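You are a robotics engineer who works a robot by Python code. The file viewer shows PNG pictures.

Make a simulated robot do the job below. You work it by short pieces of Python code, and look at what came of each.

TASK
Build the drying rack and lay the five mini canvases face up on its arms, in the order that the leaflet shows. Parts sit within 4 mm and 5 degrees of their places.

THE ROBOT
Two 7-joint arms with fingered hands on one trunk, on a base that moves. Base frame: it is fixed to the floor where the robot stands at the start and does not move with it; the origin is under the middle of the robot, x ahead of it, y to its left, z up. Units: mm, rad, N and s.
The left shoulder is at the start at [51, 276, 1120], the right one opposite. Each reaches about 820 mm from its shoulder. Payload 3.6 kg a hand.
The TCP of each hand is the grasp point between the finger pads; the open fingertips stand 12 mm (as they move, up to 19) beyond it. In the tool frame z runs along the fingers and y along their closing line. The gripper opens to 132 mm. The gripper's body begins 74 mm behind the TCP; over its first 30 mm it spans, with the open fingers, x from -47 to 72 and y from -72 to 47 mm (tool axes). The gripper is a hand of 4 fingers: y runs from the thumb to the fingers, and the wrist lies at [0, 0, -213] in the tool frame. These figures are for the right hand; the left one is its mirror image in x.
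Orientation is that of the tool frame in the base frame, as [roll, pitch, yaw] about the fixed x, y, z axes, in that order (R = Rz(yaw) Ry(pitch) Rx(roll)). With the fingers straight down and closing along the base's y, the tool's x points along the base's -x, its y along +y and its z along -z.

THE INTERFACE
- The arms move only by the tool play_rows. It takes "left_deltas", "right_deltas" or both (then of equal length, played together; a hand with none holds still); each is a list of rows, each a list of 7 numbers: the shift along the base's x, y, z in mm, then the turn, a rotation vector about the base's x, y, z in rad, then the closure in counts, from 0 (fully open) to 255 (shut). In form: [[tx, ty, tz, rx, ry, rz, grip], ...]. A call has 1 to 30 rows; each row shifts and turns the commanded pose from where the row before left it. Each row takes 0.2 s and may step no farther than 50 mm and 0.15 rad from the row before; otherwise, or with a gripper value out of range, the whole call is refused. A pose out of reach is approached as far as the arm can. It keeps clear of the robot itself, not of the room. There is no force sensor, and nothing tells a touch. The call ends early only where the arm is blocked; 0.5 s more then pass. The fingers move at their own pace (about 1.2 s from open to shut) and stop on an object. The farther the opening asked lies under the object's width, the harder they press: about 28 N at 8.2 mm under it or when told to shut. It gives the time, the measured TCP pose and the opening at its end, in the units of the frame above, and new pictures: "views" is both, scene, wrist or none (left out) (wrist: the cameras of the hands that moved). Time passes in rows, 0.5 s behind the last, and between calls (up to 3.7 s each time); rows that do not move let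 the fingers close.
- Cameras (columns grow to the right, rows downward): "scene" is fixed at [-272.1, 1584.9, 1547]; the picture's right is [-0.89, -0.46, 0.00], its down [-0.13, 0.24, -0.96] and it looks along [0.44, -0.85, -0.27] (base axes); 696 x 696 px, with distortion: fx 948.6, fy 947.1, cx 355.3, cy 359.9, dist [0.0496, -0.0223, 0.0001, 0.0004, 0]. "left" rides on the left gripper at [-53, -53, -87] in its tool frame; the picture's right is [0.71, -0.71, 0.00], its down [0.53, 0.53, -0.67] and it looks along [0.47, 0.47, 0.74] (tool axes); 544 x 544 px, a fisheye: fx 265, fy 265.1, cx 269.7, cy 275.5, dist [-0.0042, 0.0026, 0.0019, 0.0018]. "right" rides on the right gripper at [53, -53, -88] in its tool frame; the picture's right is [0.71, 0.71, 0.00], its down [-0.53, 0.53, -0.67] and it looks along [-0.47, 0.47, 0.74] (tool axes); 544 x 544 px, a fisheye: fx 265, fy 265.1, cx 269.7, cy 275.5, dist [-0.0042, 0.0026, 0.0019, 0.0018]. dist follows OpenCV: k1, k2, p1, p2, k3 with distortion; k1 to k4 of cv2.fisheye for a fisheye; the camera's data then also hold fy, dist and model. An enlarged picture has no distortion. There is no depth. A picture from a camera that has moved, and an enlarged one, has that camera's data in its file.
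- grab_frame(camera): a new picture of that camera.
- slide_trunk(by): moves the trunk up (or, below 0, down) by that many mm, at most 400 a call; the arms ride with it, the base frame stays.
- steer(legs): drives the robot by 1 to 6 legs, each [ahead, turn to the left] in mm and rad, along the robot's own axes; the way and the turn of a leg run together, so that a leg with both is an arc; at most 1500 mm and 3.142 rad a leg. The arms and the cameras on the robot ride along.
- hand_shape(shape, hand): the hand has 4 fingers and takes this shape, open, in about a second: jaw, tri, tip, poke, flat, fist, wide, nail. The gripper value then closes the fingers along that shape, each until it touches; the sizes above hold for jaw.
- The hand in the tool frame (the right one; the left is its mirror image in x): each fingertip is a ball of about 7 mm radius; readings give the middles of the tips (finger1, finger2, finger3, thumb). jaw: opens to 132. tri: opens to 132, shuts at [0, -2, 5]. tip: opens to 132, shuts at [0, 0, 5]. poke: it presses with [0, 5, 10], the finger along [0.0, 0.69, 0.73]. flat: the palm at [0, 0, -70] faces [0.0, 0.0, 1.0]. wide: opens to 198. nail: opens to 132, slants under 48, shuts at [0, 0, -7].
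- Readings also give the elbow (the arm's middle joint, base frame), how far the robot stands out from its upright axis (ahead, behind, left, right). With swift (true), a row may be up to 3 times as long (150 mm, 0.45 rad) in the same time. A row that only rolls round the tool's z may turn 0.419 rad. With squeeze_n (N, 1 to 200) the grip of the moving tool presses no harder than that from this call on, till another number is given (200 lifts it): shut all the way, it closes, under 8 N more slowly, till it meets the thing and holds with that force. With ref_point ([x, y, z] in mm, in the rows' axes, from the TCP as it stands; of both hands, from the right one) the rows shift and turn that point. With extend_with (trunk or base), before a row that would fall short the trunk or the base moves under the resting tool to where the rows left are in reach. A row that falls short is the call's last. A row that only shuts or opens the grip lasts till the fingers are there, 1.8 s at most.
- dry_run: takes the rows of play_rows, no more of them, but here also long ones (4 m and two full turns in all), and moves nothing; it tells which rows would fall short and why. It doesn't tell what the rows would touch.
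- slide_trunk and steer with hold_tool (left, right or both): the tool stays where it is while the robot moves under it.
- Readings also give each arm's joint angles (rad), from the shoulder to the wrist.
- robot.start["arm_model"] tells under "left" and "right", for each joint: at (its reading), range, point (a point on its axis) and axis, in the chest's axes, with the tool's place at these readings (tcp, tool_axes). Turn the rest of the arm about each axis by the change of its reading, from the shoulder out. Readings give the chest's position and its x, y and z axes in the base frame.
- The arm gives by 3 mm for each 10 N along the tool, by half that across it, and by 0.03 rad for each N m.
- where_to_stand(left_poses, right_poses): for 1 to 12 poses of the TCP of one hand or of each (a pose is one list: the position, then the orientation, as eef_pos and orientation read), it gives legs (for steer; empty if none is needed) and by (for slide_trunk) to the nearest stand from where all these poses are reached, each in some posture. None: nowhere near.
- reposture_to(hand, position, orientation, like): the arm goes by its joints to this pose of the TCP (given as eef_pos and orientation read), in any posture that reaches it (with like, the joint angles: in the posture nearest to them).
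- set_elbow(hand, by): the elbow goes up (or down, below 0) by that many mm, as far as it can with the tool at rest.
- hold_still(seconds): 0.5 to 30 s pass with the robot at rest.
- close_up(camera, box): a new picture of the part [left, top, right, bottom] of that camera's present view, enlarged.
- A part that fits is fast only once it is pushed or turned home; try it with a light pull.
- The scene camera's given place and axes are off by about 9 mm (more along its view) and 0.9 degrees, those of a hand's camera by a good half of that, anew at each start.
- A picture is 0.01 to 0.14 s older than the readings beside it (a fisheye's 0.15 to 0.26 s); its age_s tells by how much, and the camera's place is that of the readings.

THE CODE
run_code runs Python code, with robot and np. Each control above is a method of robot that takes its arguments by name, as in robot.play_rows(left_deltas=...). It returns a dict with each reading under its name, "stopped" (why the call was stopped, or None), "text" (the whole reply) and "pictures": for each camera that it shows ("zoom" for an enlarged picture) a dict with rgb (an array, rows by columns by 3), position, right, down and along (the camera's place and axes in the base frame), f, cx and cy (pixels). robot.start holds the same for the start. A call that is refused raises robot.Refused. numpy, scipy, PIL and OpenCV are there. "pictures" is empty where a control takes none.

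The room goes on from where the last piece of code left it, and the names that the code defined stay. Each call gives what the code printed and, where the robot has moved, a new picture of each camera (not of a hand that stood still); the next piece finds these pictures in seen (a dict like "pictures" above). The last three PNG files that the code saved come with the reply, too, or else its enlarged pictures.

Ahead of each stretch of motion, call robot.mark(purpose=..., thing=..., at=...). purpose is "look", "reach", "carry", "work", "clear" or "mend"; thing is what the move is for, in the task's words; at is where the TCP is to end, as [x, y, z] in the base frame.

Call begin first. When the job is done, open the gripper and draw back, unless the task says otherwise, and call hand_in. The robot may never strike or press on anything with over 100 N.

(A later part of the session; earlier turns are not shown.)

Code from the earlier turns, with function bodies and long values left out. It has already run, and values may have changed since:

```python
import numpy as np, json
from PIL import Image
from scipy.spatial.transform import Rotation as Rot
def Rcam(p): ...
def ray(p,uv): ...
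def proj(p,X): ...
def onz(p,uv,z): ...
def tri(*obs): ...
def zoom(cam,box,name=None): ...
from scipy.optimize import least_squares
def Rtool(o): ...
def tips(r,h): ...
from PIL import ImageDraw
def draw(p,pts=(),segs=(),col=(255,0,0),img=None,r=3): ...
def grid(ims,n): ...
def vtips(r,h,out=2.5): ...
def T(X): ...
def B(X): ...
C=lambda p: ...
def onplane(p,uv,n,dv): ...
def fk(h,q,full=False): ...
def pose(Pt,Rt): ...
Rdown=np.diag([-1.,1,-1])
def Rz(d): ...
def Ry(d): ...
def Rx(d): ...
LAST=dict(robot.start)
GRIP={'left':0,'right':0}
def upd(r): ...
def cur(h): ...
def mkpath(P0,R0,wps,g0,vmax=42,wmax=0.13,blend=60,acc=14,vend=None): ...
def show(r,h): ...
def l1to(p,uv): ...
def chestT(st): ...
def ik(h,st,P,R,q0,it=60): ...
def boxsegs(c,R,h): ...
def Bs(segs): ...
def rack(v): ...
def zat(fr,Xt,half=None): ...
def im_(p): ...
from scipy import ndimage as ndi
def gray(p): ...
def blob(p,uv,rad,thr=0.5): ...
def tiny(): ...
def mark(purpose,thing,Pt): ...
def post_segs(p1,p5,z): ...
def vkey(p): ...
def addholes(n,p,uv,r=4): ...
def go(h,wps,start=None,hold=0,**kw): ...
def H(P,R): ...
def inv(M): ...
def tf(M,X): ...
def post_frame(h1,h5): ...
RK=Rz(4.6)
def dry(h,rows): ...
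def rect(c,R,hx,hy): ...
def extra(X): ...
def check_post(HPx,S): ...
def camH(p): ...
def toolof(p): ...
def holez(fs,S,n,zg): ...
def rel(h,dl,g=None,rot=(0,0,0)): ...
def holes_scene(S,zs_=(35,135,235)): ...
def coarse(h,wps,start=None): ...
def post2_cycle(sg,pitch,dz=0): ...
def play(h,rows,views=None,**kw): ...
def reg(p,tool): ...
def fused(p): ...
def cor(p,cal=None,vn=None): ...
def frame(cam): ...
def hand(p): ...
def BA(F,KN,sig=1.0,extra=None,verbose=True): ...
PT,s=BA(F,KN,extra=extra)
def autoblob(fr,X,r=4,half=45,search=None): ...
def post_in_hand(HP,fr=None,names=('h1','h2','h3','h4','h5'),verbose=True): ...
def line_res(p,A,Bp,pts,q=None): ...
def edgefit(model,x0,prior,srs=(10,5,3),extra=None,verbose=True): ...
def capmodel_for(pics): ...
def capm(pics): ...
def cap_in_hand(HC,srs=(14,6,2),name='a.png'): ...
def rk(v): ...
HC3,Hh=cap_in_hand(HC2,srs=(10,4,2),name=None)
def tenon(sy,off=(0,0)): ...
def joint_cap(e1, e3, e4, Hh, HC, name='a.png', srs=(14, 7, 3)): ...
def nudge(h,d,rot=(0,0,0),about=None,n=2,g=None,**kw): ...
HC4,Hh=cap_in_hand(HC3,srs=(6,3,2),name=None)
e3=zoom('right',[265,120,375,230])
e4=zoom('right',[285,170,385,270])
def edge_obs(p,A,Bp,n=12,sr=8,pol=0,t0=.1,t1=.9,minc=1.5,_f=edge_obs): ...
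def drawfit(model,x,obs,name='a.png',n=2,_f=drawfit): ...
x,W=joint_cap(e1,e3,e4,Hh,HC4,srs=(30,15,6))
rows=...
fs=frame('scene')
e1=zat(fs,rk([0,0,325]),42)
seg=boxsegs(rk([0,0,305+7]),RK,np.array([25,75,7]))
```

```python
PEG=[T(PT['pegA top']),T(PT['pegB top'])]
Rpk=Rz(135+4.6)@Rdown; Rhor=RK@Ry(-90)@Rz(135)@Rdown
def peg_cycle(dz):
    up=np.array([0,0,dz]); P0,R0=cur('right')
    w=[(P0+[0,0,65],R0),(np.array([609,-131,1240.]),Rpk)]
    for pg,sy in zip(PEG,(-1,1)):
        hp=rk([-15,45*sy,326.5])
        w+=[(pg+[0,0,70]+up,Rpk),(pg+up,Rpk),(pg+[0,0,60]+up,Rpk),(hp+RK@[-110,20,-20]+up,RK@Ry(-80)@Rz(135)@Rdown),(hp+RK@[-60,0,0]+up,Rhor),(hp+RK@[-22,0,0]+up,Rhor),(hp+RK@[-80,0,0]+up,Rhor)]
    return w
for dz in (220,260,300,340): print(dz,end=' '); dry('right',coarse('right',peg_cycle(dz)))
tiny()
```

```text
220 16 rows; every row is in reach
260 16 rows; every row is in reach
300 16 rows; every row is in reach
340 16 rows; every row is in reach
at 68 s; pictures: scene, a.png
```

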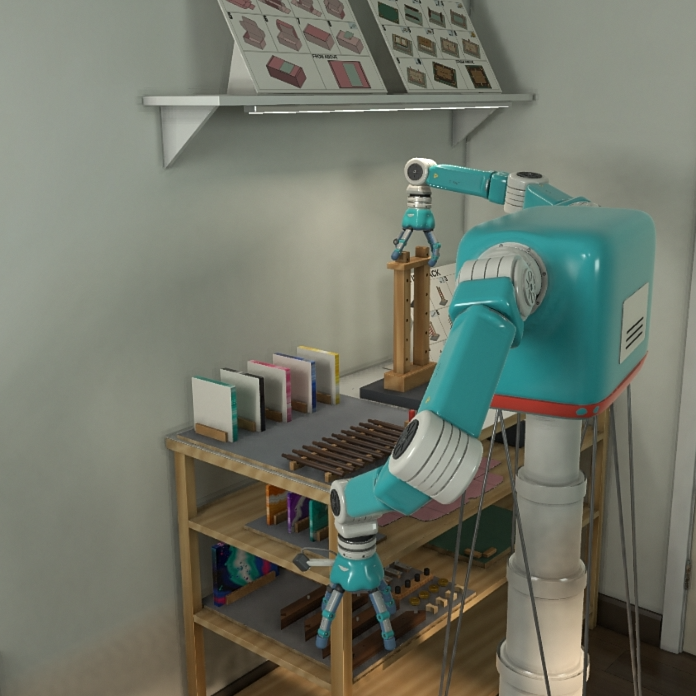

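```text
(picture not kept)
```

```python
CV1=zoom('right',[40,105,170,235])
P0,R0=cur('right')
wps=[(P0+[0,0,68],R0,110),(np.array([700,-270,1238.]),Rz(115)@Rdown,60),(PEG[0]*[1,1,0]+[0,0,1205],Rpk,0)]
mark('reach','first red peg',PEG[0]+[0,0,-1])
r=go('right',wps,blend=[20,50],acc=12)
r=upd(robot.hand_shape(shape='jaw',hand='right')); GRIP['right']=0
r=upd(robot.slide_trunk(by=-260)); show(r,'right'); print([l for l in r['text'].split('\n') if l.startswith(('chest','trunk','right_fingertips','left_eef','left_elbow'))], r['stopped'])
fr=frame('right'); fs=frame('scene')
g1=zat(fr,PEG[0]+[0,0,-8],40); g2=zat(fr,PEG[1]+[0,0,-8],40)
grid([draw(cor(g1),B(np.array(PEG))),draw(cor(g2),B(np.array(PEG))),im_(CV1)],3).save('a.png')
```

```text
right t 71.0 stopped None P [ 609.51 -129.87 1204.1 ] z [-0.  0. -1.] w 130.8 q [ 1.5   1.24 -1.08  2.   -1.28  1.71  0.47] elb [ 516. -402. 1366.]
right t 75.6 stopped None P [ 608.55 -130.18  945.5 ] z [-0.  0. -1.] w 131.1 q [ 1.4   1.22 -0.8   2.07 -1.31  1.85  0.56] elb [ 543. -400. 1069.]
['left_eef_pos: [358.2, 399.5, 488.6]', 'left_elbow: [159.7, 543.0, 853.4]', 'right_fingertips: [[73.1, 0.1, 4.8], [0.0, 73.0, 5.0], [-72.8, 0.1, 5.3], [0.0, -72.7, 5.6]]', 'trunk travel left (down, up): [-300.0, 376.0]', 'chest position: [191.0, 0.2, 1021.7]', 'chest axes: [[0.9954, 0.0, -0.0962], [0.0, 1.0, -0.0001], [0.0962, 0.0001, 0.9954]]'] None
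at 76 s; pictures: scene, right, left, a.png
```

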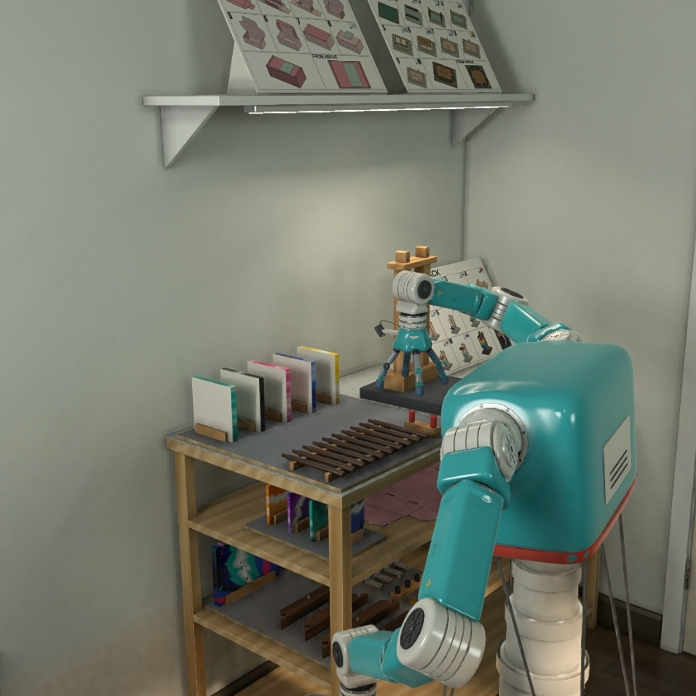

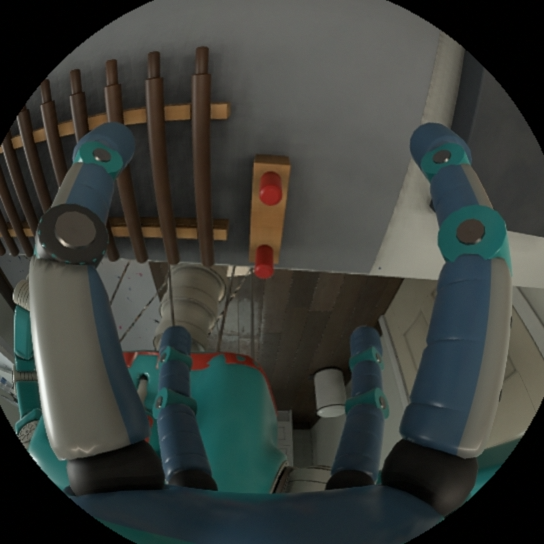

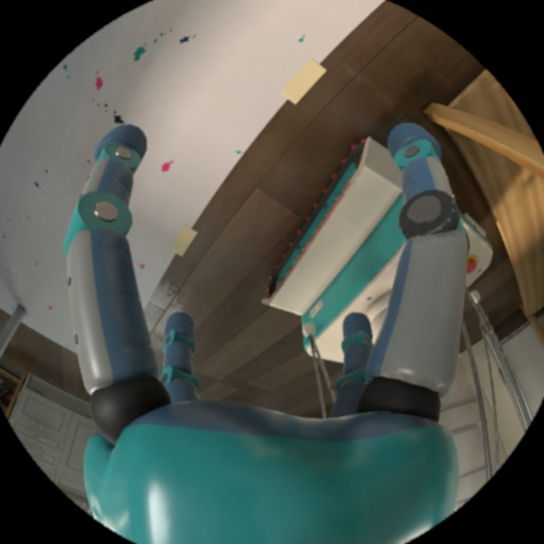

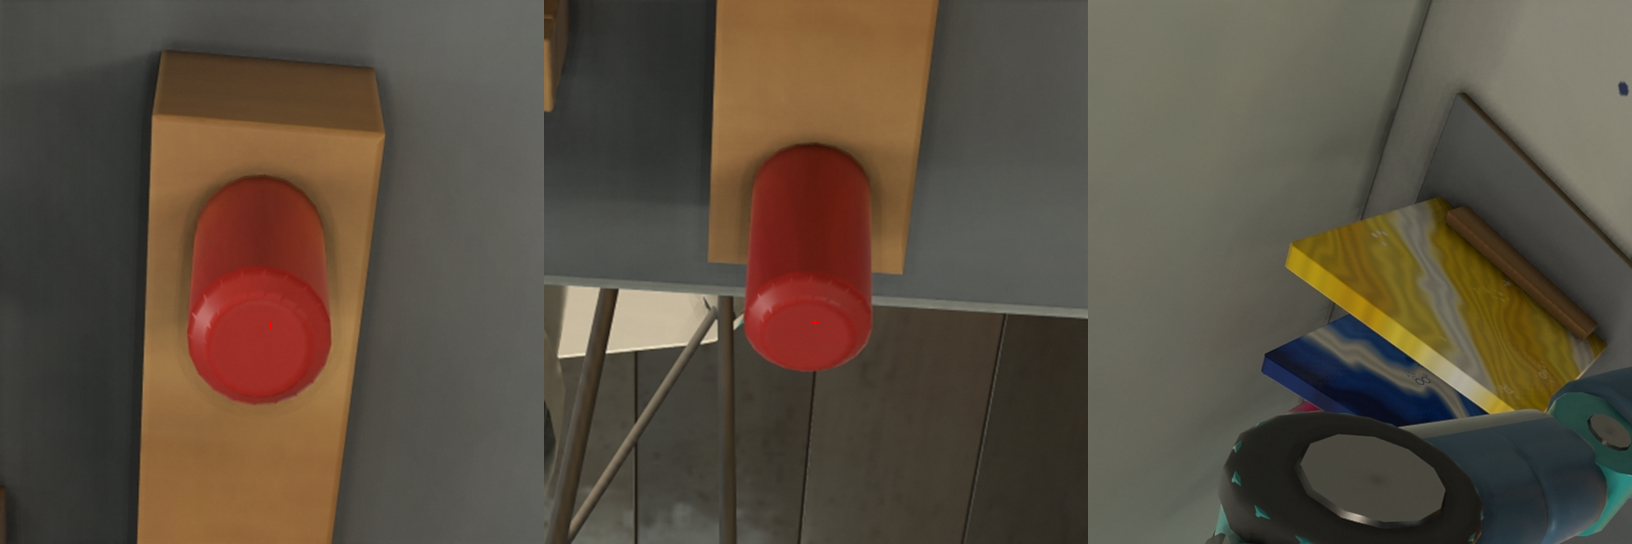

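```python
Hh=hand(fr)
pa=T(onz(cor(g1),(259,348),876.4)); pb=T(onz(cor(g2),(264,334),876.4)); print(pa,pb,Hh[:3,3]-cur('right')[0])
print('dia',np.linalg.norm(onz(cor(g1),(188,335),874.6)-onz(cor(g1),(331,335),874.6)))
DW=[zoom('right',b) for b in ([140,35,230,125],[160,195,250,285],[60,50,150,140],[90,190,180,280])]
grid([im_(p) for p in DW],2).save('b.png')
GP=pa+[0,0,-6+5]
rows,tj=mkpath(Hh[:3,3],Hh[:3,:3],[(GP+[0,0,25],Rpk,200),(GP,Rpk,203)],0,vmax=14,acc=6,vend=5,blend=8)
mark('reach','first red peg',GP)
r=play('right',rows+[rel('right',[0,0,0],g=255)])
print(LAST['right_fingertips'])
fs=frame('scene'); e=zat(fs,GP+[0,0,0],30); fr=frame('right'); e2=zoom('right',[210,200,330,320])
grid([im_(e),im_(e2)],2).save('a.png')
```

```text
[ 606.95 -129.99  876.4 ] [ 546.95 -130.3   876.4 ] [-0.5  -0.83 -0.34]
dia 13.800363571416664
right t 79.3 stopped None P [ 607.87 -130.34  874.8 ] z [-0.  0. -1.] w 9.8 q [ 1.29  1.23 -0.92  2.14 -1.46  1.7   0.56] elb [ 535. -410. 1049.]
[[10.1, -0.2, 5.3], [0.0, 10.2, 4.6], [-10.1, 0.7, 4.9], [-0.6, -9.4, 4.4]]
at 79 s; pictures: scene, right, b.png, a.png
```

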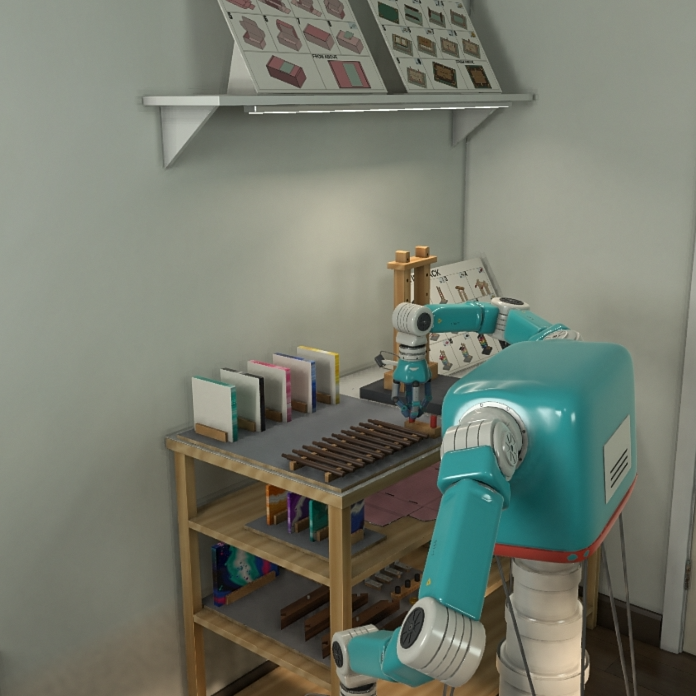

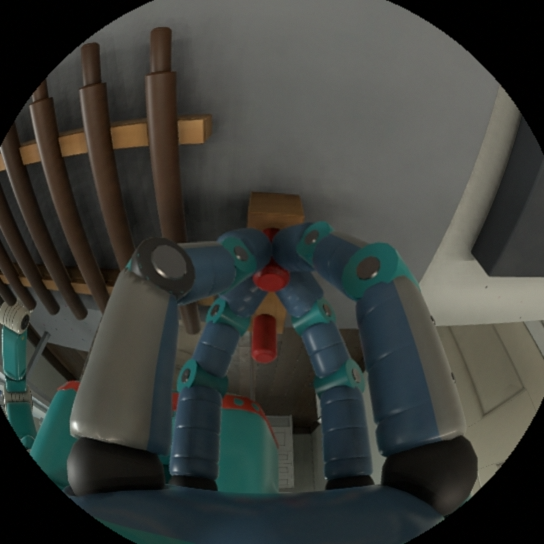

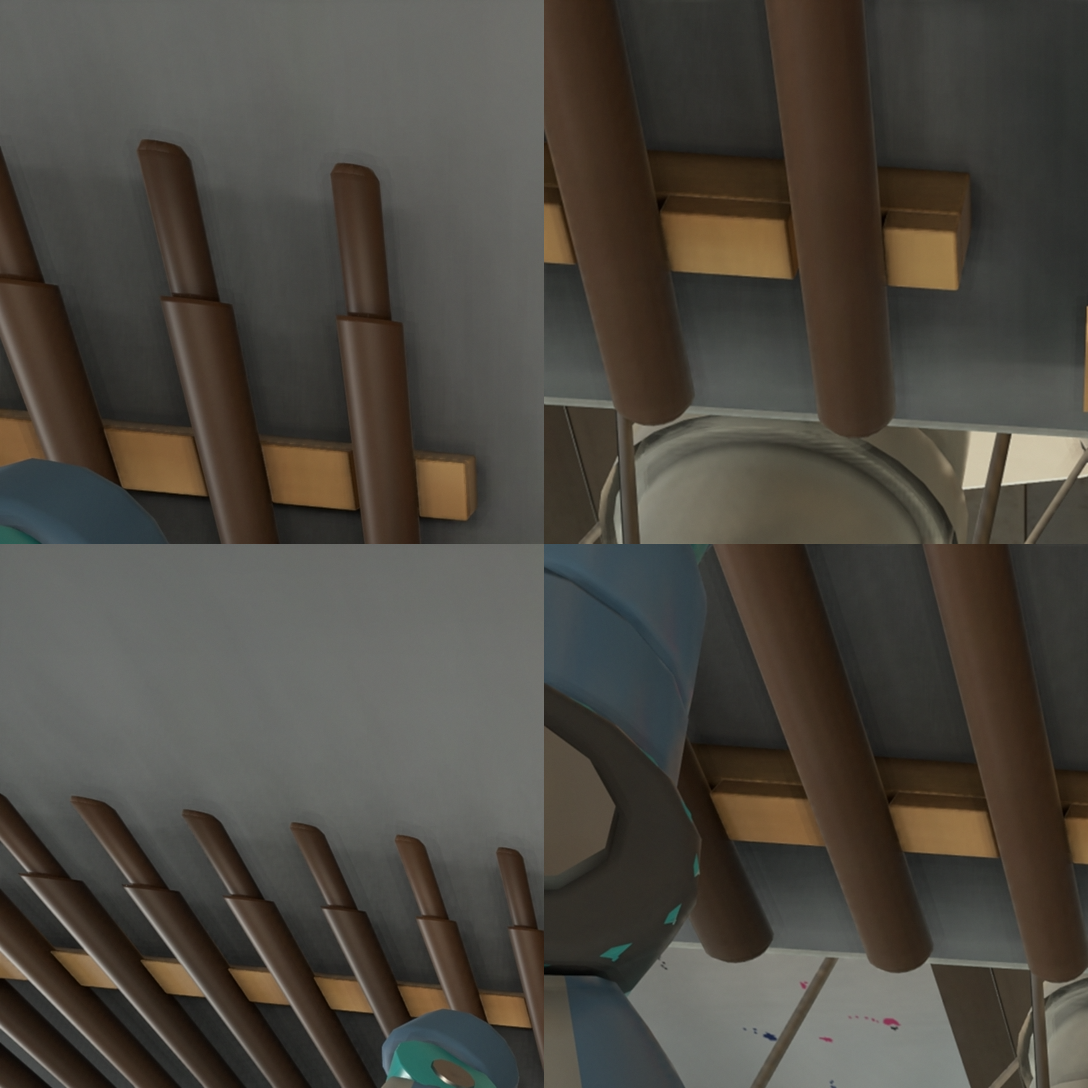

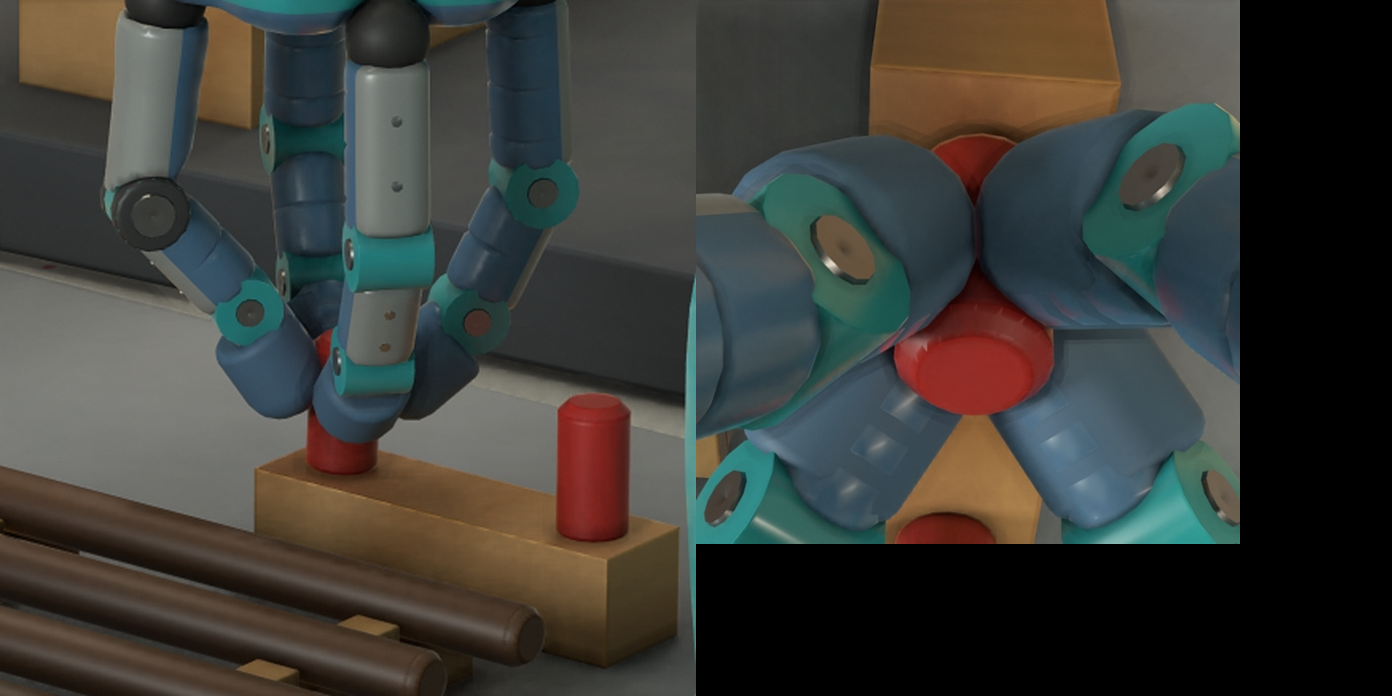

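```python
def peg_carry(sy,back=56):
    hp=rk([-15,45*sy,326.5]); P0,R0=cur('right')
    wps=[(P0+[0,0,60],R0,255),(hp+RK@[-125,45,-15],RK@Ry(-75)@Rz(135)@Rdown),(hp+RK@[-back-25,0,0],Rhor),(hp+RK@[-back,0,0],Rhor)]
    rows,tj=mkpath(P0,R0,wps,255,blend=[25,50,12],acc=9,vend=8,vmax=40)
    return rows,hp
rows,hp=peg_carry(-1)
if dry('right',rows+[rel('right',RK@[35,0,0])]):
    mark('carry','first red peg',hp+RK@[-24,0,0])
    r=play('right',rows)
    fs=frame('scene'); fr=frame('right')
    e1=zat(fs,hp+RK@[-20,0,0],25); e2=zat(fr,hp+RK@[-15,0,0],45)
    grid([draw(cor(e1),B(hp[None])),draw(cor(e2),B(hp[None]))],2).save('a.png')
```

```text
20 rows; every row is in reach
right t 83.6 stopped None P [ 726.06 -422.08 1177.6 ] z [1.   0.08 0.  ] w 9.4 q [ 1.79  2.35 -1.48  2.12 -2.28  0.34  0.26] elb [ 241. -523. 1119.]
at 84 s; pictures: scene, right, a.png
```

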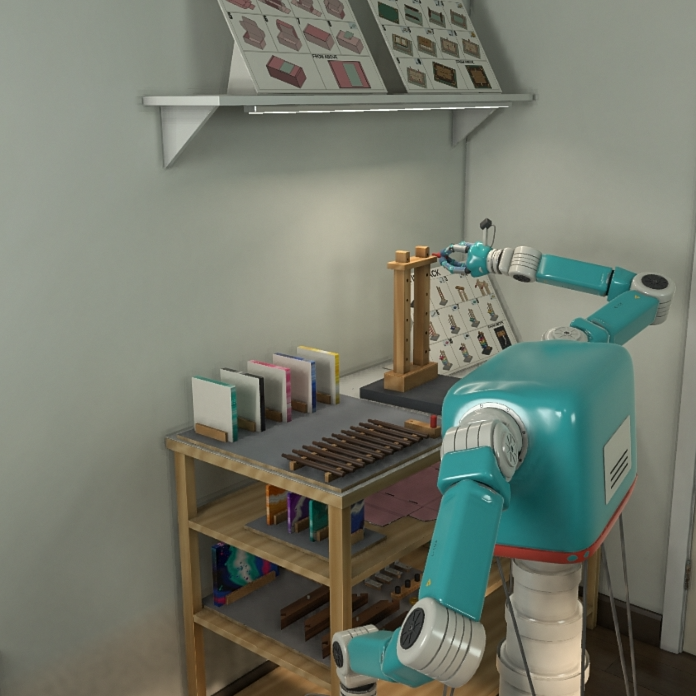

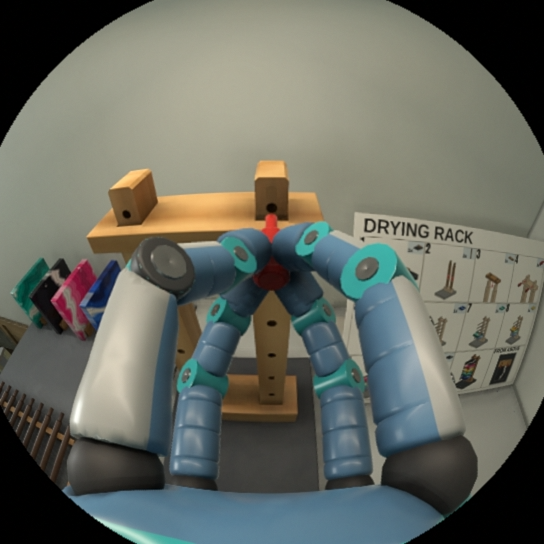

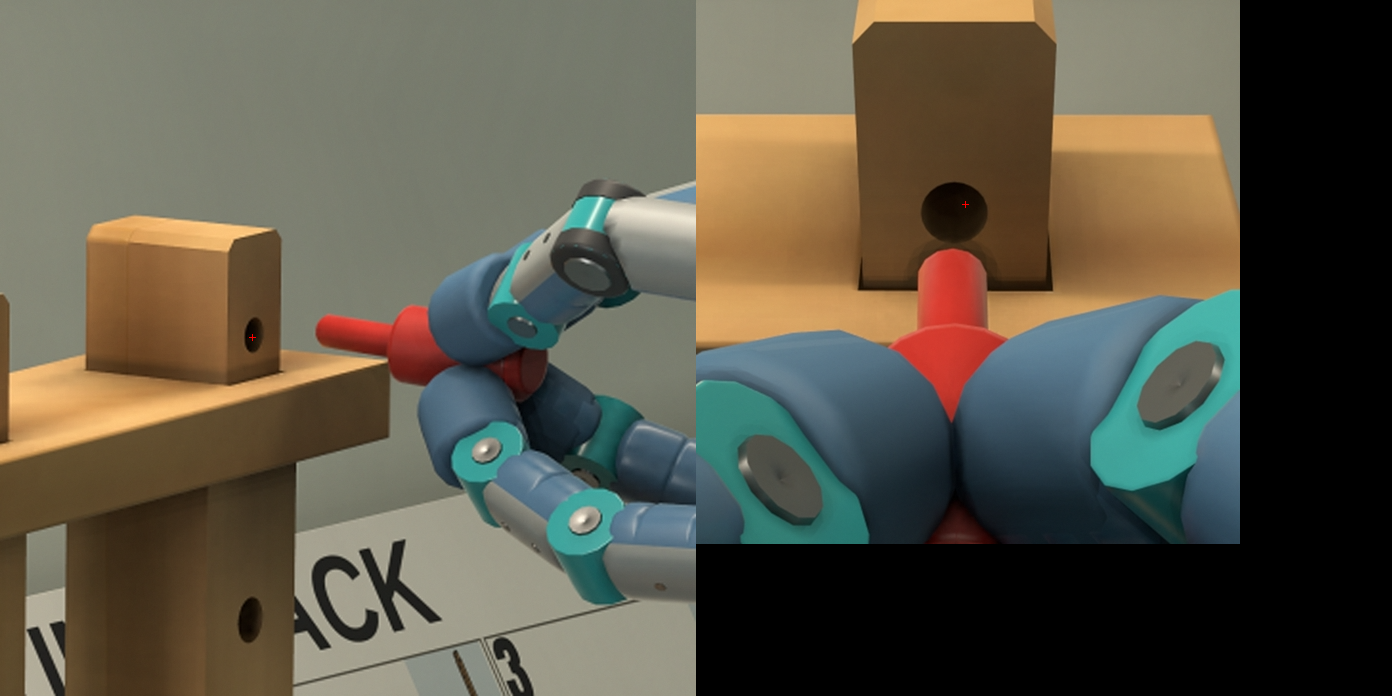

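```python
from scipy.spatial import ConvexHull
ANG=np.linspace(0,2*np.pi,48,endpoint=False)
def circ(c,a,r):
    u=np.cross(a,[0,0,1.]) if abs(a[2])<.9 else np.cross(a,[1.,0,0]); u/=np.linalg.norm(u); v=np.cross(a,u)
    return np.array(c)+r*(np.cos(ANG)[:,None]*u+np.sin(ANG)[:,None]*v)
def cyl(E,a,r,c,L,cl=None):
    cl=cl or c
    return np.r_[circ(E,a,r-c),circ(E-a*cl,a,r),circ(E-a*L,a,r)]
def hull_eq(uv):
    h=ConvexHull(uv); return h.equations,uv[h.vertices]
def sdist(uv,pts):
    eq,_=hull_eq(uv); return (pts@eq[:,:2].T+eq[:,2]).max(1)
def sil_obs(p,uv,keep,sr,step=5,img=None,pol=0,minc=1.2):
    eq,V=hull_eq(uv); V2=np.r_[V,V[:1]]; sl=np.r_[0,np.cumsum(np.linalg.norm(np.diff(V2,axis=0),axis=1))]
    ss=np.arange(0,sl[-1],step); P=np.c_[np.interp(ss,sl,V2[:,0]),np.interp(ss,sl,V2[:,1])]
    N=eq[(P@eq[:,:2].T+eq[:,2]).argmax(1),:2]; k=keep(P,N); P,N=P[k],N[k]
    g=gray(p) if img is None else img; s=np.arange(-sr,sr+.01,.5); out=[]
    for a,nn in zip(P,N):
        d=np.array([nn[1],-nn[0]]); pts=a+s[:,None,None]*nn+np.arange(-1.5,2)[None,:,None]*d
        if pts.min()<1 or pts.max()>g.shape[0]-2: continue
        pr=np.stack([ndi.map_coordinates(g[...,c],[pts[...,1],pts[...,0]],order=1).mean(1) for c in range(g.shape[2])],1)
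        gr=np.gradient(pr,.5,axis=0); m=np.linalg.norm(gr,axis=1) if pol==0 else pol*gr.sum(1)/np.sqrt(g.shape[2])
        i=int(np.argmax(m[1:-1]))+1
        if m[i]<minc or m[i]<m[i-1] or m[i]<m[i+1]: continue
        o=.5*(m[i-1]-m[i+1])/(m[i-1]-2*m[i]+m[i+1]-1e-9); out.append(a+(s[i]+o*.5)*nn)
    return np.array(out).reshape(-1,2)
def fit_peg(es,eh,hp,E0,a0,r=2.7,Rh=3.1,Lt=14.,rb=6.75,srs=(16,8,4,2.5),name='a.png',free=True):
    """es: scene zoom, eh: hand zoom. x: tip(3), axis(2), camera shift(3), hole shift(3), r, Rh"""
    qs,qh=cor(es),cor(eh); ax=RK[:,0]
    def geo(x):
        a=a0+RK@[0,x[3],x[4]]; a=a/np.linalg.norm(a); E=E0+RK@x[:3]; Hc=hp+RK@x[8:11]; o=[]
        for q,sh in ((qs,0),(qh,RK@x[5:8])):
            o.append((proj(q,B(cyl(E,a,x[11],.6,Lt)-sh)),proj(q,B(circ(Hc,ax,x[12])-sh)),proj(q,B(np.array([E,E-a*Lt])-sh)),proj(q,B(circ(E-a*Lt,a,rb)-sh))))
        return o,E,a,Hc
    x0=np.r_[np.zeros(11),r,Rh]; pr=np.array([4,4,4,.03,.03,1,1,1,.5,.5,.5,.2,.15]); x=x0.copy()
    for sr in srs:
        o,*_=geo(x); obs=[]
        for p,(cu,hu,axs,sh) in zip((es,eh),o):
            k=1 if p is eh else .7
            g=gray(p); red=(g[...,:1]-1.6*g[...,1:2]+0*g[...,2:])
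            oc=sil_obs(p,cu,lambda P,N:sdist(sh,P)>4,max(sr*k,2.5),img=red,pol=-1)
            oh=sil_obs(p,hu,lambda P,N:sdist(cu,P)>5,max(sr*k,2.5),step=4,pol=1)
            obs.append((oc,oh))
        def res(y):
            o,*_=geo(y); r_=[(y-x0)/pr]
            for (cu,hu,_,_),(oc,oh) in zip(o,obs): r_+=[sdist(cu,oc)*.7,sdist(hu,oh)*.7]
            return np.concatenate(r_)
        s=least_squares(res,x,loss='soft_l1',x_scale=pr); x=s.x
    o,E,a,Hc=geo(x); ims=[]
    for p,(cu,hu,_,_),(oc,oh) in zip((es,eh),o,obs):
        im=im_(p); d=ImageDraw.Draw(im)
        for uv in (cu,hu): V=hull_eq(uv)[1]; d.line([tuple(v) for v in np.r_[V,V[:1]]],fill=(0,200,255))
        for u,v in np.r_[oc,oh]: d.point((u,v),fill=(0,255,0))
        ims.append(im); print('  n',len(oc),len(oh),'rms',np.sqrt(np.mean(sdist(cu,oc)**2)).round(2),np.sqrt(np.mean(sdist(hu,oh)**2)).round(2) if len(oh) else None)
    ims[0]=ims[0].crop((76,76,620,620)); grid(ims,2).save(name)
    print('tip-hole',RK.T@(E-Hc),'axis deg',np.degrees((RK.T@a)[1:]),'cam',x[5:8],'hole',x[8:11],'r',x[11:].round(2))
    return RK.T@(E-Hc),RK.T@a,E-RK@x[5:8],x
Hh=hand(fr)
E0=tri((cor(e1),(319,331)),(cor(e2),(256+11,276-7)))[0]; E0=T(E0); print(RK.T@(E0-hp),tf(inv(Hh),E0))
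d,a,Eh,x=fit_peg(e1,e2,hp,E0,RK[:,0])
print(tf(inv(Hh),Eh))
```

```text
[-14.38   0.35   1.99] [ 0.96 -0.64 41.88]
  n 25 22 rms 0.69 0.35
  n 20 50 rms 0.9 0.16
tip-hole [-14.81   0.42   2.  ] axis deg [-0.22  1.68] cam [ 0.58 -0.98  1.18] hole [-0.09  0.08  0.69] r [2.81 3.13]
[-0.18 -1.09 40.78]
at 84 s; pictures: a.png
```

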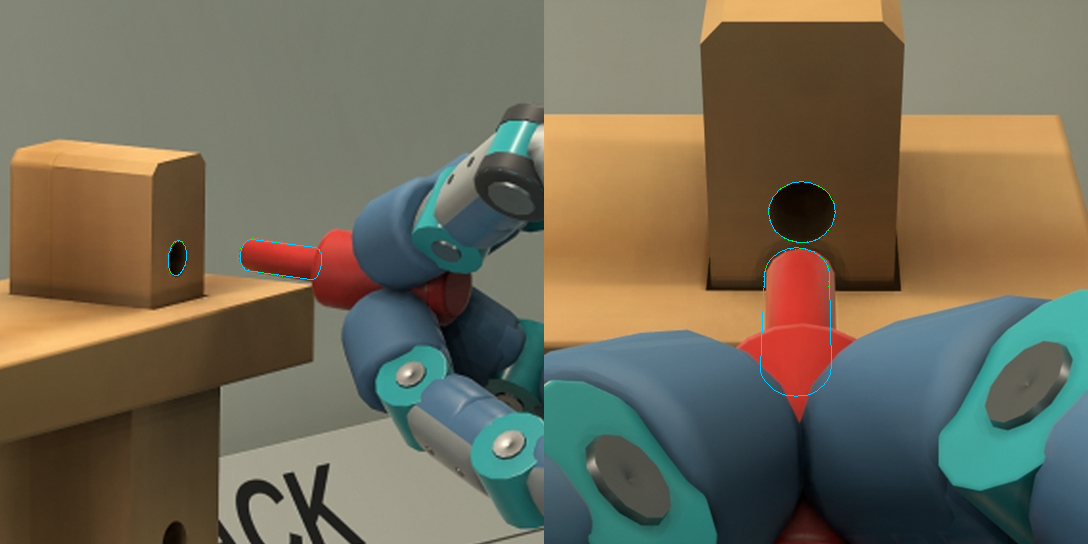

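```python
def fit_pin(es,eh,hp,E0,a0,r,Rh,Lt,rb,ch=.6,srs=(12,6,3,2.5),name='a.png',red=False,Lb=0,pr=None,quiet=False):
    qs,qh=cor(es),cor(eh); ax=RK[:,0]
    def geo(x):
        a=a0+RK@[0,x[3],x[4]]; a=a/np.linalg.norm(a); E=E0+RK@x[:3]; Hc=hp+RK@x[8:11]; o=[]
        for q,sh in ((qs,0),(qh,RK@x[5:8])):
            body=np.r_[circ(E-a*Lt,a,rb),circ(E-a*(Lt+max(Lb,5)),a,rb)]
            o.append((proj(q,B(cyl(E,a,x[11],ch,Lt)-sh)),proj(q,B(circ(Hc,ax,x[12])-sh)),proj(q,B(body-sh)),proj(q,B(circ(E-a*(Lt+max(Lb,5)),a,rb)-sh))))
        return o,E,a,Hc
    x0=np.r_[np.zeros(11),r,Rh]; pr=np.array([3,3,3,.03,.03,1.2,1.2,1.2,.7,.7,.5,.1,.05]) if pr is None else np.array(pr); x=x0.copy()
    for sr in srs:
        o,*_=geo(x); obs=[]
        for p,(cu,hu,bo,be) in zip((es,eh),o):
            k=1 if p is eh else .7; g=gray(p); lg=np.log(g+6)*40
            img=lg if not red else np.concatenate([lg*.6,(lg[...,:1]-lg[...,1:2])*1.2],2)
            oc=sil_obs(p,cu,lambda P,N:(sdist(bo,P)>4)&(sdist(hu,P)>(-99 if red else 2)),max(sr*k,2.5),img=img,step=4,minc=.8)
            oh=sil_obs(p,hu,lambda P,N:sdist(cu,P)>5,max(sr*k,2.5),step=3,pol=1)
            ob=sil_obs(p,bo,lambda P,N:(sdist(cu,P)>3)&(sdist(be,P)>4),max(sr*k,2.5),img=img,step=6,minc=.8) if Lb else np.zeros((0,2))
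            obs.append((oc,oh,ob))
        def res(y):
            o,*_=geo(y); r_=[(y-x0)/pr]
            for (cu,hu,bo,_),(oc,oh,ob) in zip(o,obs): r_+=[sdist(cu,oc)*.7,sdist(hu,oh)*.7,sdist(bo,ob)*.6]
            return np.concatenate(r_)
        s=least_squares(res,x,loss='cauchy' if sr<5 else 'soft_l1',x_scale=pr); x=s.x
    o,E,a,Hc=geo(x); ims=[]; info=[]
    for p,(cu,hu,bo,_),(oc,oh,ob) in zip((es,eh),o,obs):
        im=im_(p); d=ImageDraw.Draw(im)
        for uv in (cu,hu)+((bo,) if Lb else ()): V=hull_eq(uv)[1]; d.line([tuple(v) for v in np.r_[V,V[:1]]],fill=(0,160,255))
        for u,v in np.r_[oc,oh,ob]: d.point((u,v),fill=(0,255,0))
        c=(cu.mean(0)+hu.mean(0))/2; W_=im.size[0]; c=np.clip(c,200,W_-200)
        ims.append(im.crop((int(c[0])-200,int(c[1])-170,int(c[0])+200,int(c[1])+170)))
        info.append([(len(q_),round(float(np.median(np.abs(sdist(uv,q_)))),1)) if len(q_) else 0 for uv,q_ in ((cu,oc),(hu,oh),(bo,ob))])
    if name: grid(ims,2).save(name)
    if not quiet: print('tip-hole',RK.T@(E-Hc),'axis deg',np.degrees((RK.T@a)[1:]),'cam',x[5:8].round(1),'hole',x[8:11].round(1),'r',x[11:].round(2),info)
    return dict(d=RK.T@(E-Hc),a=a,Eh=E-RK@x[5:8],x=x,H=Hc,ims=ims,info=info)
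def see_peg(hp,Etool,atool,**kw):
    fs=frame('scene'); fr=frame('right'); Hh=hand(fr)
    E0=tf(Hh,Etool); e1=zat(fs,(hp+E0)/2,25); e2=zat(fr,(hp+E0)/2,45)
    f=fit_pin(e1,e2,hp,E0,Hh[:3,:3]@atool,2.85,3.13,16.5,6.75,red=True,**kw)
    f['Etool']=tf(inv(Hh),f['Eh']); f['atool']=Hh[:3,:3].T@f['a']; return f
hp=hp+[0,0,.6]
f=see_peg(hp,tf(inv(Hh),Eh),Hh[:3,:3].T@RK@a,name='b.png')
d=f['d']
r=play('right',nudge('right',[-3-d[0],-d[1],-d[2]],n=3))
f=see_peg(hp,f['Etool'],f['atool'])
```

```text
tip-hole [-14.8    0.17   2.09] axis deg [0.15 2.51] cam [ 3.3 -0.9 -0.3] hole [-0.2  0.2  0.1] r [2.86 3.07] [[(38, 0.2), (28, 0.3), 0], [(45, 0.2), (66, 0.1), 0]]
right t 84.7 stopped None P [ 738.19 -422.24 1173.7 ] z [1.   0.08 0.  ] w 10.2 q [ 1.82  2.31 -1.51  2.09 -2.33  0.35  0.3 ] elb [ 252. -520. 1118.]
tip-hole [-4.75  0.6  -0.71] axis deg [0.28 3.07] cam [ 2.9 -0.   0. ] hole [-0.1  0.1  0. ] r [2.86 3.11] [[(34, 0.3), (25, 0.1), 0], [(46, 0.2), (7, 0.6), 0]]
at 85 s; pictures: scene, right, b.png, a.png
```

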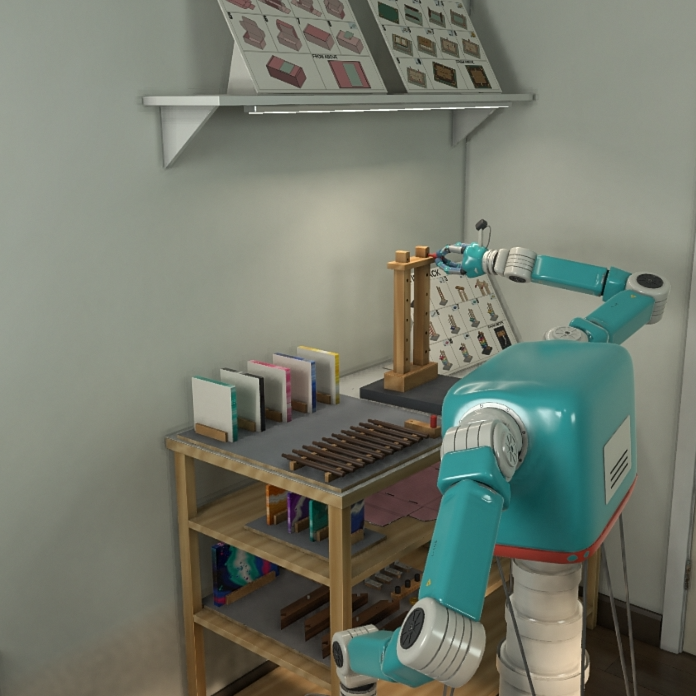

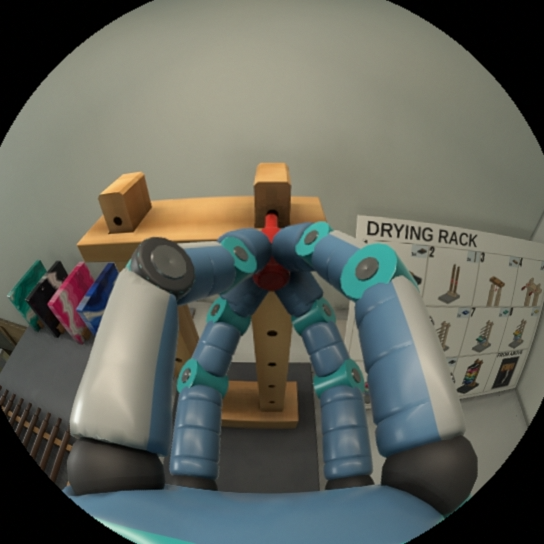

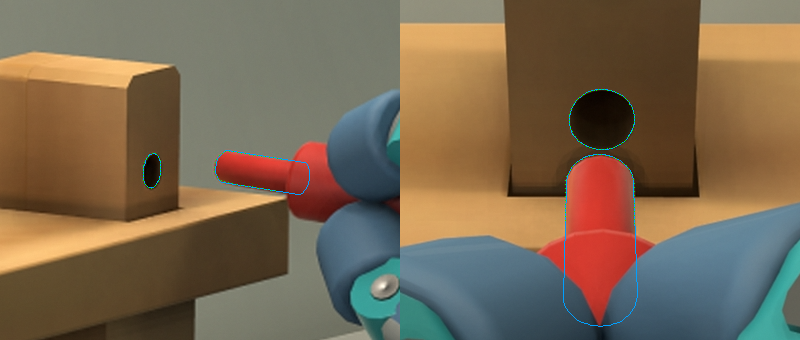

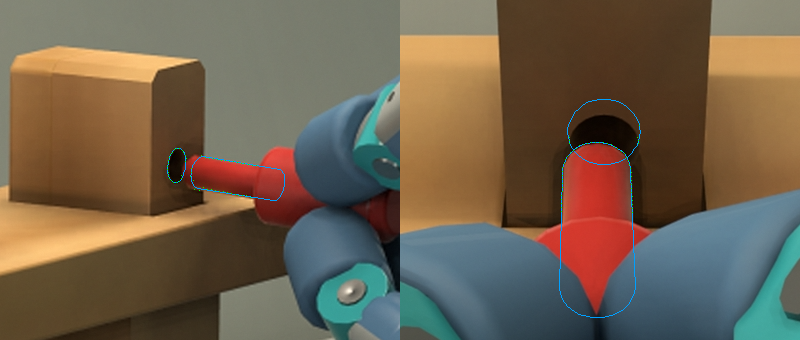

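```python
def see_peg(hp,Etool,atool,cam=np.zeros(3),**kw):
    fs=frame('scene'); fr=frame('right'); Hh=hand(fr)
    E0=tf(Hh,Etool); e1=zat(fs,(hp+E0)/2,25); e2=zat(fr,(hp+E0)/2,45)
    e2['M']=H(B(RK@cam),np.eye(3))@fused(e2); E0=E0+RK@cam; Hh=H(RK@cam,np.eye(3))@Hh
    kw.setdefault('srs',(22,14,8,4,2.5))
    f=fit_pin(e1,e2,hp,E0,Hh[:3,:3]@atool,2.85,3.1,15.5,6.75,red=True,**kw)
    f['cam']=cam+f['x'][5:8]; f['Etool']=tf(inv(Hh),f['Eh']); f['atool']=Hh[:3,:3].T@f['a']; print('  cam',f['cam'],'Etool',f['Etool']); return f
f=see_peg(hp,np.array([.5,-.8,40.]),f['atool'],cam=np.array([2.5,-.3,0]))
```

```text
tip-hole [-2.73  0.57 -0.45] axis deg [0.38 3.89] cam [1.9 0.2 0.6] hole [-0. -0. -0.] r [2.87 3.03] [[(33, 0.5), (18, 0.2), 0], [(45, 0.2), (40, 0.1), 0]]
  cam [ 4.41 -0.15  0.56] Etool [ 1.47 -2.44 36.99]
at 85 s; pictures: a.png
```

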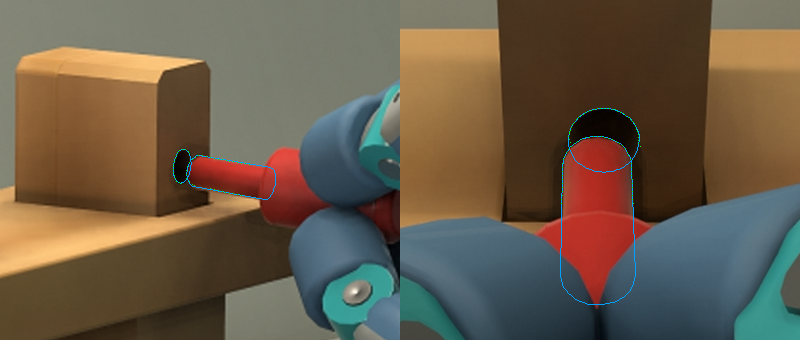

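```python
d=f['d']; P0,R0=cur('right'); tip=P0+R0@np.array([.5,-1,39.5])
r=play('right',nudge('right',[-1.6-d[0],-d[1],-d[2]],(0,3.0,0),about=tip,n=2))
f=see_peg(hp,f['Etool'],f['atool'],cam=f['cam'])
```

```text
right t 85.7 stopped None P [ 737.86 -422.62 1177.3 ] z [ 0.99  0.08 -0.05] w 10.6 q [ 1.7   2.3  -1.38  2.06 -2.12  0.36  0.14] elb [ 254. -519. 1129.]
tip-hole [-0.21 -0.09 -0.12] axis deg [ 0.82 -1.76] cam [ 0.5 -0.1 -0.1] hole [0.4 0.3 0.3] r [2.91 3.1 ] [[(28, 0.6), 0, 0], [(40, 0.1), (28, 0.1), 0]]
  cam [ 4.94 -0.21  0.47] Etool [ 0.56 -2.02 38.71]
at 86 s; pictures: scene, right, a.png
```

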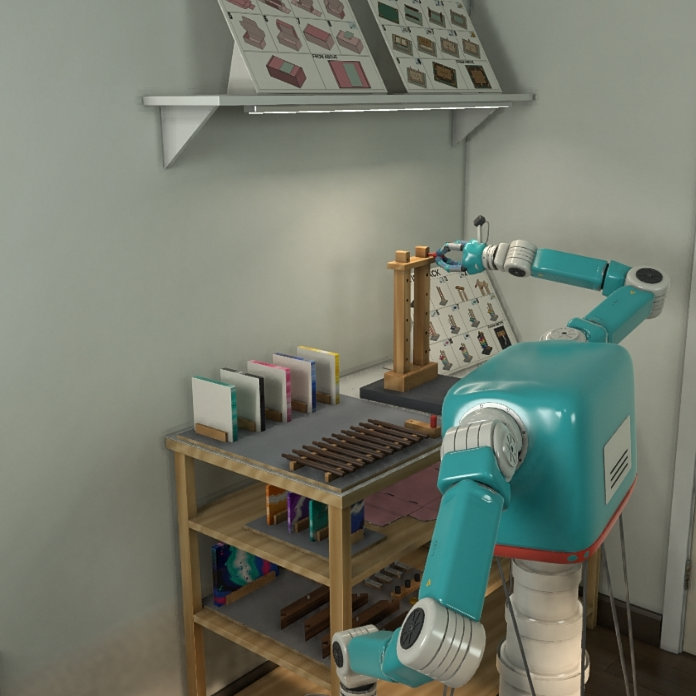

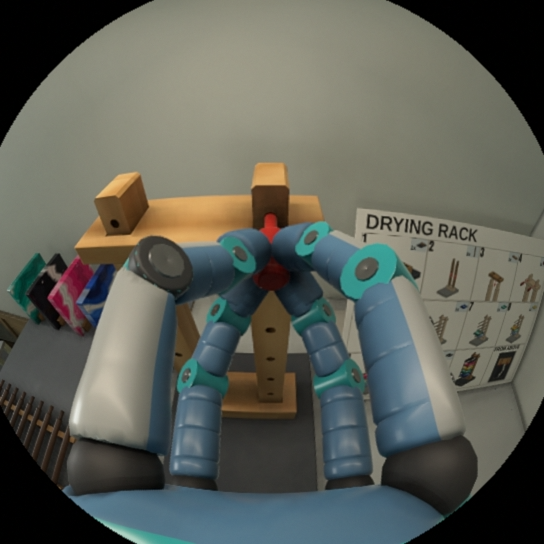

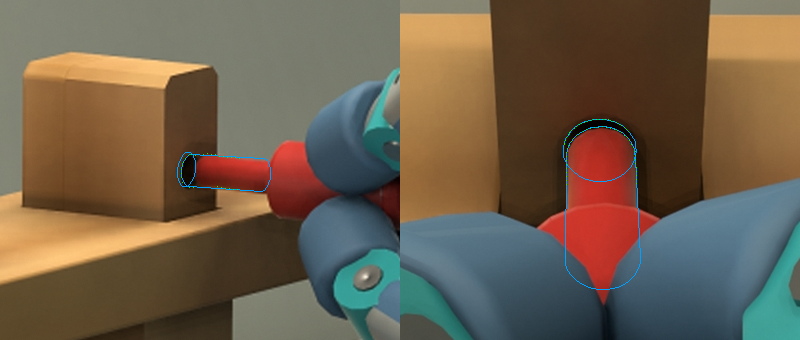

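```python
def raw(hp,hs=9,hh=22,name='a.png',gain=1.6):
    fs=frame('scene'); fr=frame('right'); e1=zat(fs,hp+RK@[-4,0,0],hs); e2=zat(fr,hp+RK@[-8,0,0],hh)
    g=lambda p: Image.fromarray((255*np.clip(p['rgb']/255*gain,0,1)**.8).astype(np.uint8))
    grid([g(e1).resize((544,544)),g(e2)],2).save(name); return e1,e2
raw(hp);
```

```text
at 86 s; pictures: a.png
```

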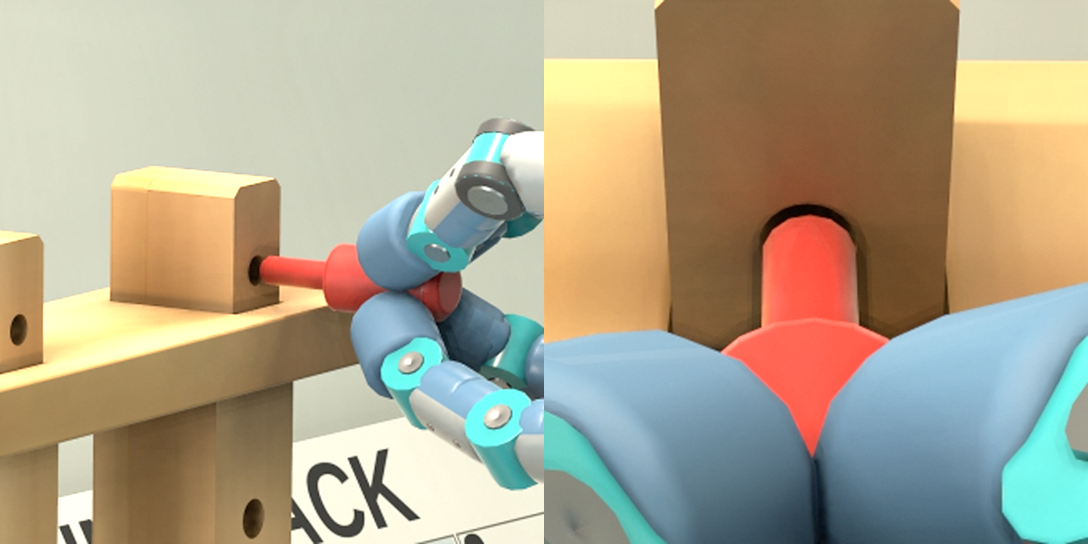

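```python
import re
def redimg(p):
    g=gray(p); return (g[...,:1]-1.7*g[...,1:2])
def fit_pin(es,eh,hp,E0,a0,r,Rh,Lt,rb,ch=.6,srs=(12,6,3,2.5),name='a.png',red=False,Lb=0,pr=None,quiet=False,sks=.7):
    qs,qh=cor(es),cor(eh); ax=RK[:,0]
    def geo(x):
        a=a0+RK@[0,x[3],x[4]]; a=a/np.linalg.norm(a); E=E0+RK@x[:3]; Hc=hp+RK@x[8:11]; o=[]
        for q,sh in ((qs,0),(qh,RK@x[5:8])):
            body=np.r_[circ(E-a*Lt,a,rb),circ(E-a*(Lt+max(Lb,5)),a,rb)]
            o.append((proj(q,B(cyl(E,a,x[11],ch,Lt)-sh)),proj(q,B(circ(Hc,ax,x[12])-sh)),proj(q,B(body-sh)),proj(q,B(circ(E-a*(Lt+max(Lb,5)),a,rb)-sh))))
        return o,E,a,Hc
    x0=np.r_[np.zeros(11),r,Rh]; pr=np.array([3,3,3,.03,.03,1.2,1.2,1.2,.7,.7,.5,.1,.05]) if pr is None else np.array(pr); x=x0.copy()
    for sr in srs:
        o,*_=geo(x); obs=[]
        for p,(cu,hu,bo,be) in zip((es,eh),o):
            k=1 if p is eh else sks; g=gray(p); lg=np.log(g+6)*40; pol=0; img=lg
            if red and p is es: img=redimg(p); pol=-1
            elif red: img=g
            oc=sil_obs(p,cu,lambda P,N:(sdist(bo,P)>4)&(sdist(hu,P)>(-99 if red else 2)),max(sr*k,2.5),img=img,step=4,minc=.8,pol=pol)
            oh=sil_obs(p,hu,lambda P,N:sdist(cu,P)>3,max(sr*k,2.5),step=3,pol=1,img=g[...,1:2])
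            ob=sil_obs(p,bo,lambda P,N:(sdist(cu,P)>3)&(sdist(be,P)>4),max(sr*k,2.5),img=img,step=6,minc=.8) if Lb else np.zeros((0,2))
            obs.append((oc,oh,ob))
        def res(y):
            o,*_=geo(y); r_=[(y-x0)/pr]
            for (cu,hu,bo,_),(oc,oh,ob) in zip(o,obs): r_+=[sdist(cu,oc)*.7,sdist(hu,oh)*.7,sdist(bo,ob)*.6]
            return np.concatenate(r_)
        s=least_squares(res,x,loss='cauchy' if sr<5 else 'soft_l1',x_scale=pr); x=s.x
    o,E,a,Hc=geo(x); ims=[]; info=[]
    for p,(cu,hu,bo,_),(oc,oh,ob) in zip((es,eh),o,obs):
        c=(cu.mean(0)+hu.mean(0))/2; W_=p['rgb'].shape[0]; c=np.clip(c,125,W_-125).astype(int); o_=c-[125,100]
        im=Image.fromarray((255*np.clip(p['rgb']/255*1.5,0,1)**.8).astype(np.uint8)).crop((o_[0],o_[1],o_[0]+250,o_[1]+200)).resize((500,400),Image.BICUBIC); d=ImageDraw.Draw(im)
        tr=lambda v:tuple((np.array(v)-o_+.5)*2-.5)
        for uv in (cu,hu)+((bo,) if Lb else ()): V=hull_eq(uv)[1]; d.line([tr(v) for v in np.r_[V,V[:1]]],fill=(0,160,255))
        for v in np.r_[oc,oh,ob]: d.point(tr(v),fill=(0,255,0))
        ims.append(im)
        info.append([(len(q_),round(float(np.median(np.abs(sdist(uv,q_)))),1)) if len(q_) else 0 for uv,q_ in ((cu,oc),(hu,oh),(bo,ob))])
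    if name: grid(ims,2).save(name)
    if not quiet: print('tip-hole',RK.T@(E-Hc),'axis deg',np.degrees((RK.T@a)[1:]),'cam',x[5:8].round(1),'hole',x[8:11].round(1),'r',x[11:].round(2),info)
    return dict(d=RK.T@(E-Hc),a=a,Eh=E-RK@x[5:8],x=x,H=Hc,ims=ims,info=info)
f=see_peg(hp,np.array([1.47,-2.44,37.]),f['atool'],cam=f['cam'],srs=(10,6,4,2.5))
```

```text
tip-hole [-2.2  -0.11  1.16] axis deg [0.82 1.75] cam [-0.7 -0.3 -0.8] hole [-0.1  0.  -0.6] r [2.85 3.05] [[(33, 0.3), (14, 0.9), 0], [(47, 0.1), (32, 0.1), 0]]
  cam [ 4.28 -0.49 -0.33] Etool [ 1.37 -2.82 36.84]
at 86 s; pictures: a.png
```

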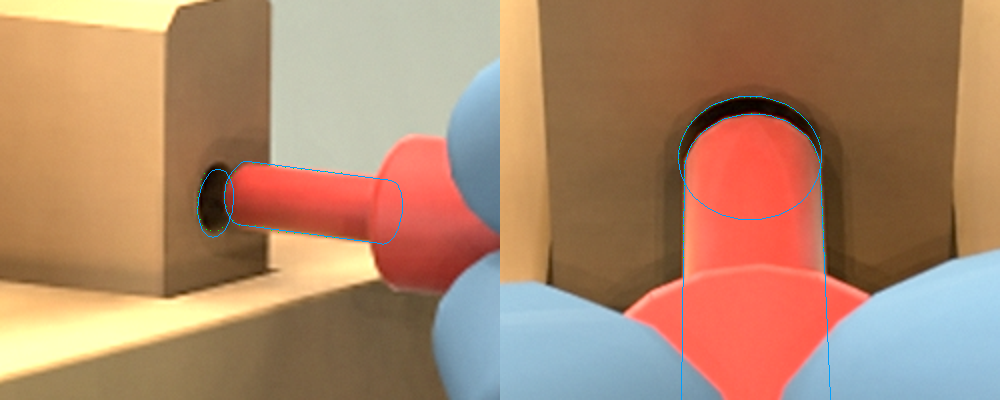

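```python
mark('work','first red peg into the right tenon',cur('right')[0]+RK@[18,0,0])
r=play('right',nudge('right',[.8,.1,-.75],n=1)+nudge('right',[4.7,0,0],n=2))
raw(hp);
```

```text
right t 86.8 stopped None P [ 744.28 -422.   1177.8 ] z [ 0.99  0.08 -0.05] w 10.2 q [ 1.7   2.29 -1.39  2.05 -2.14  0.36  0.15] elb [ 259. -518. 1131.]
at 87 s; pictures: scene, right, a.png
```

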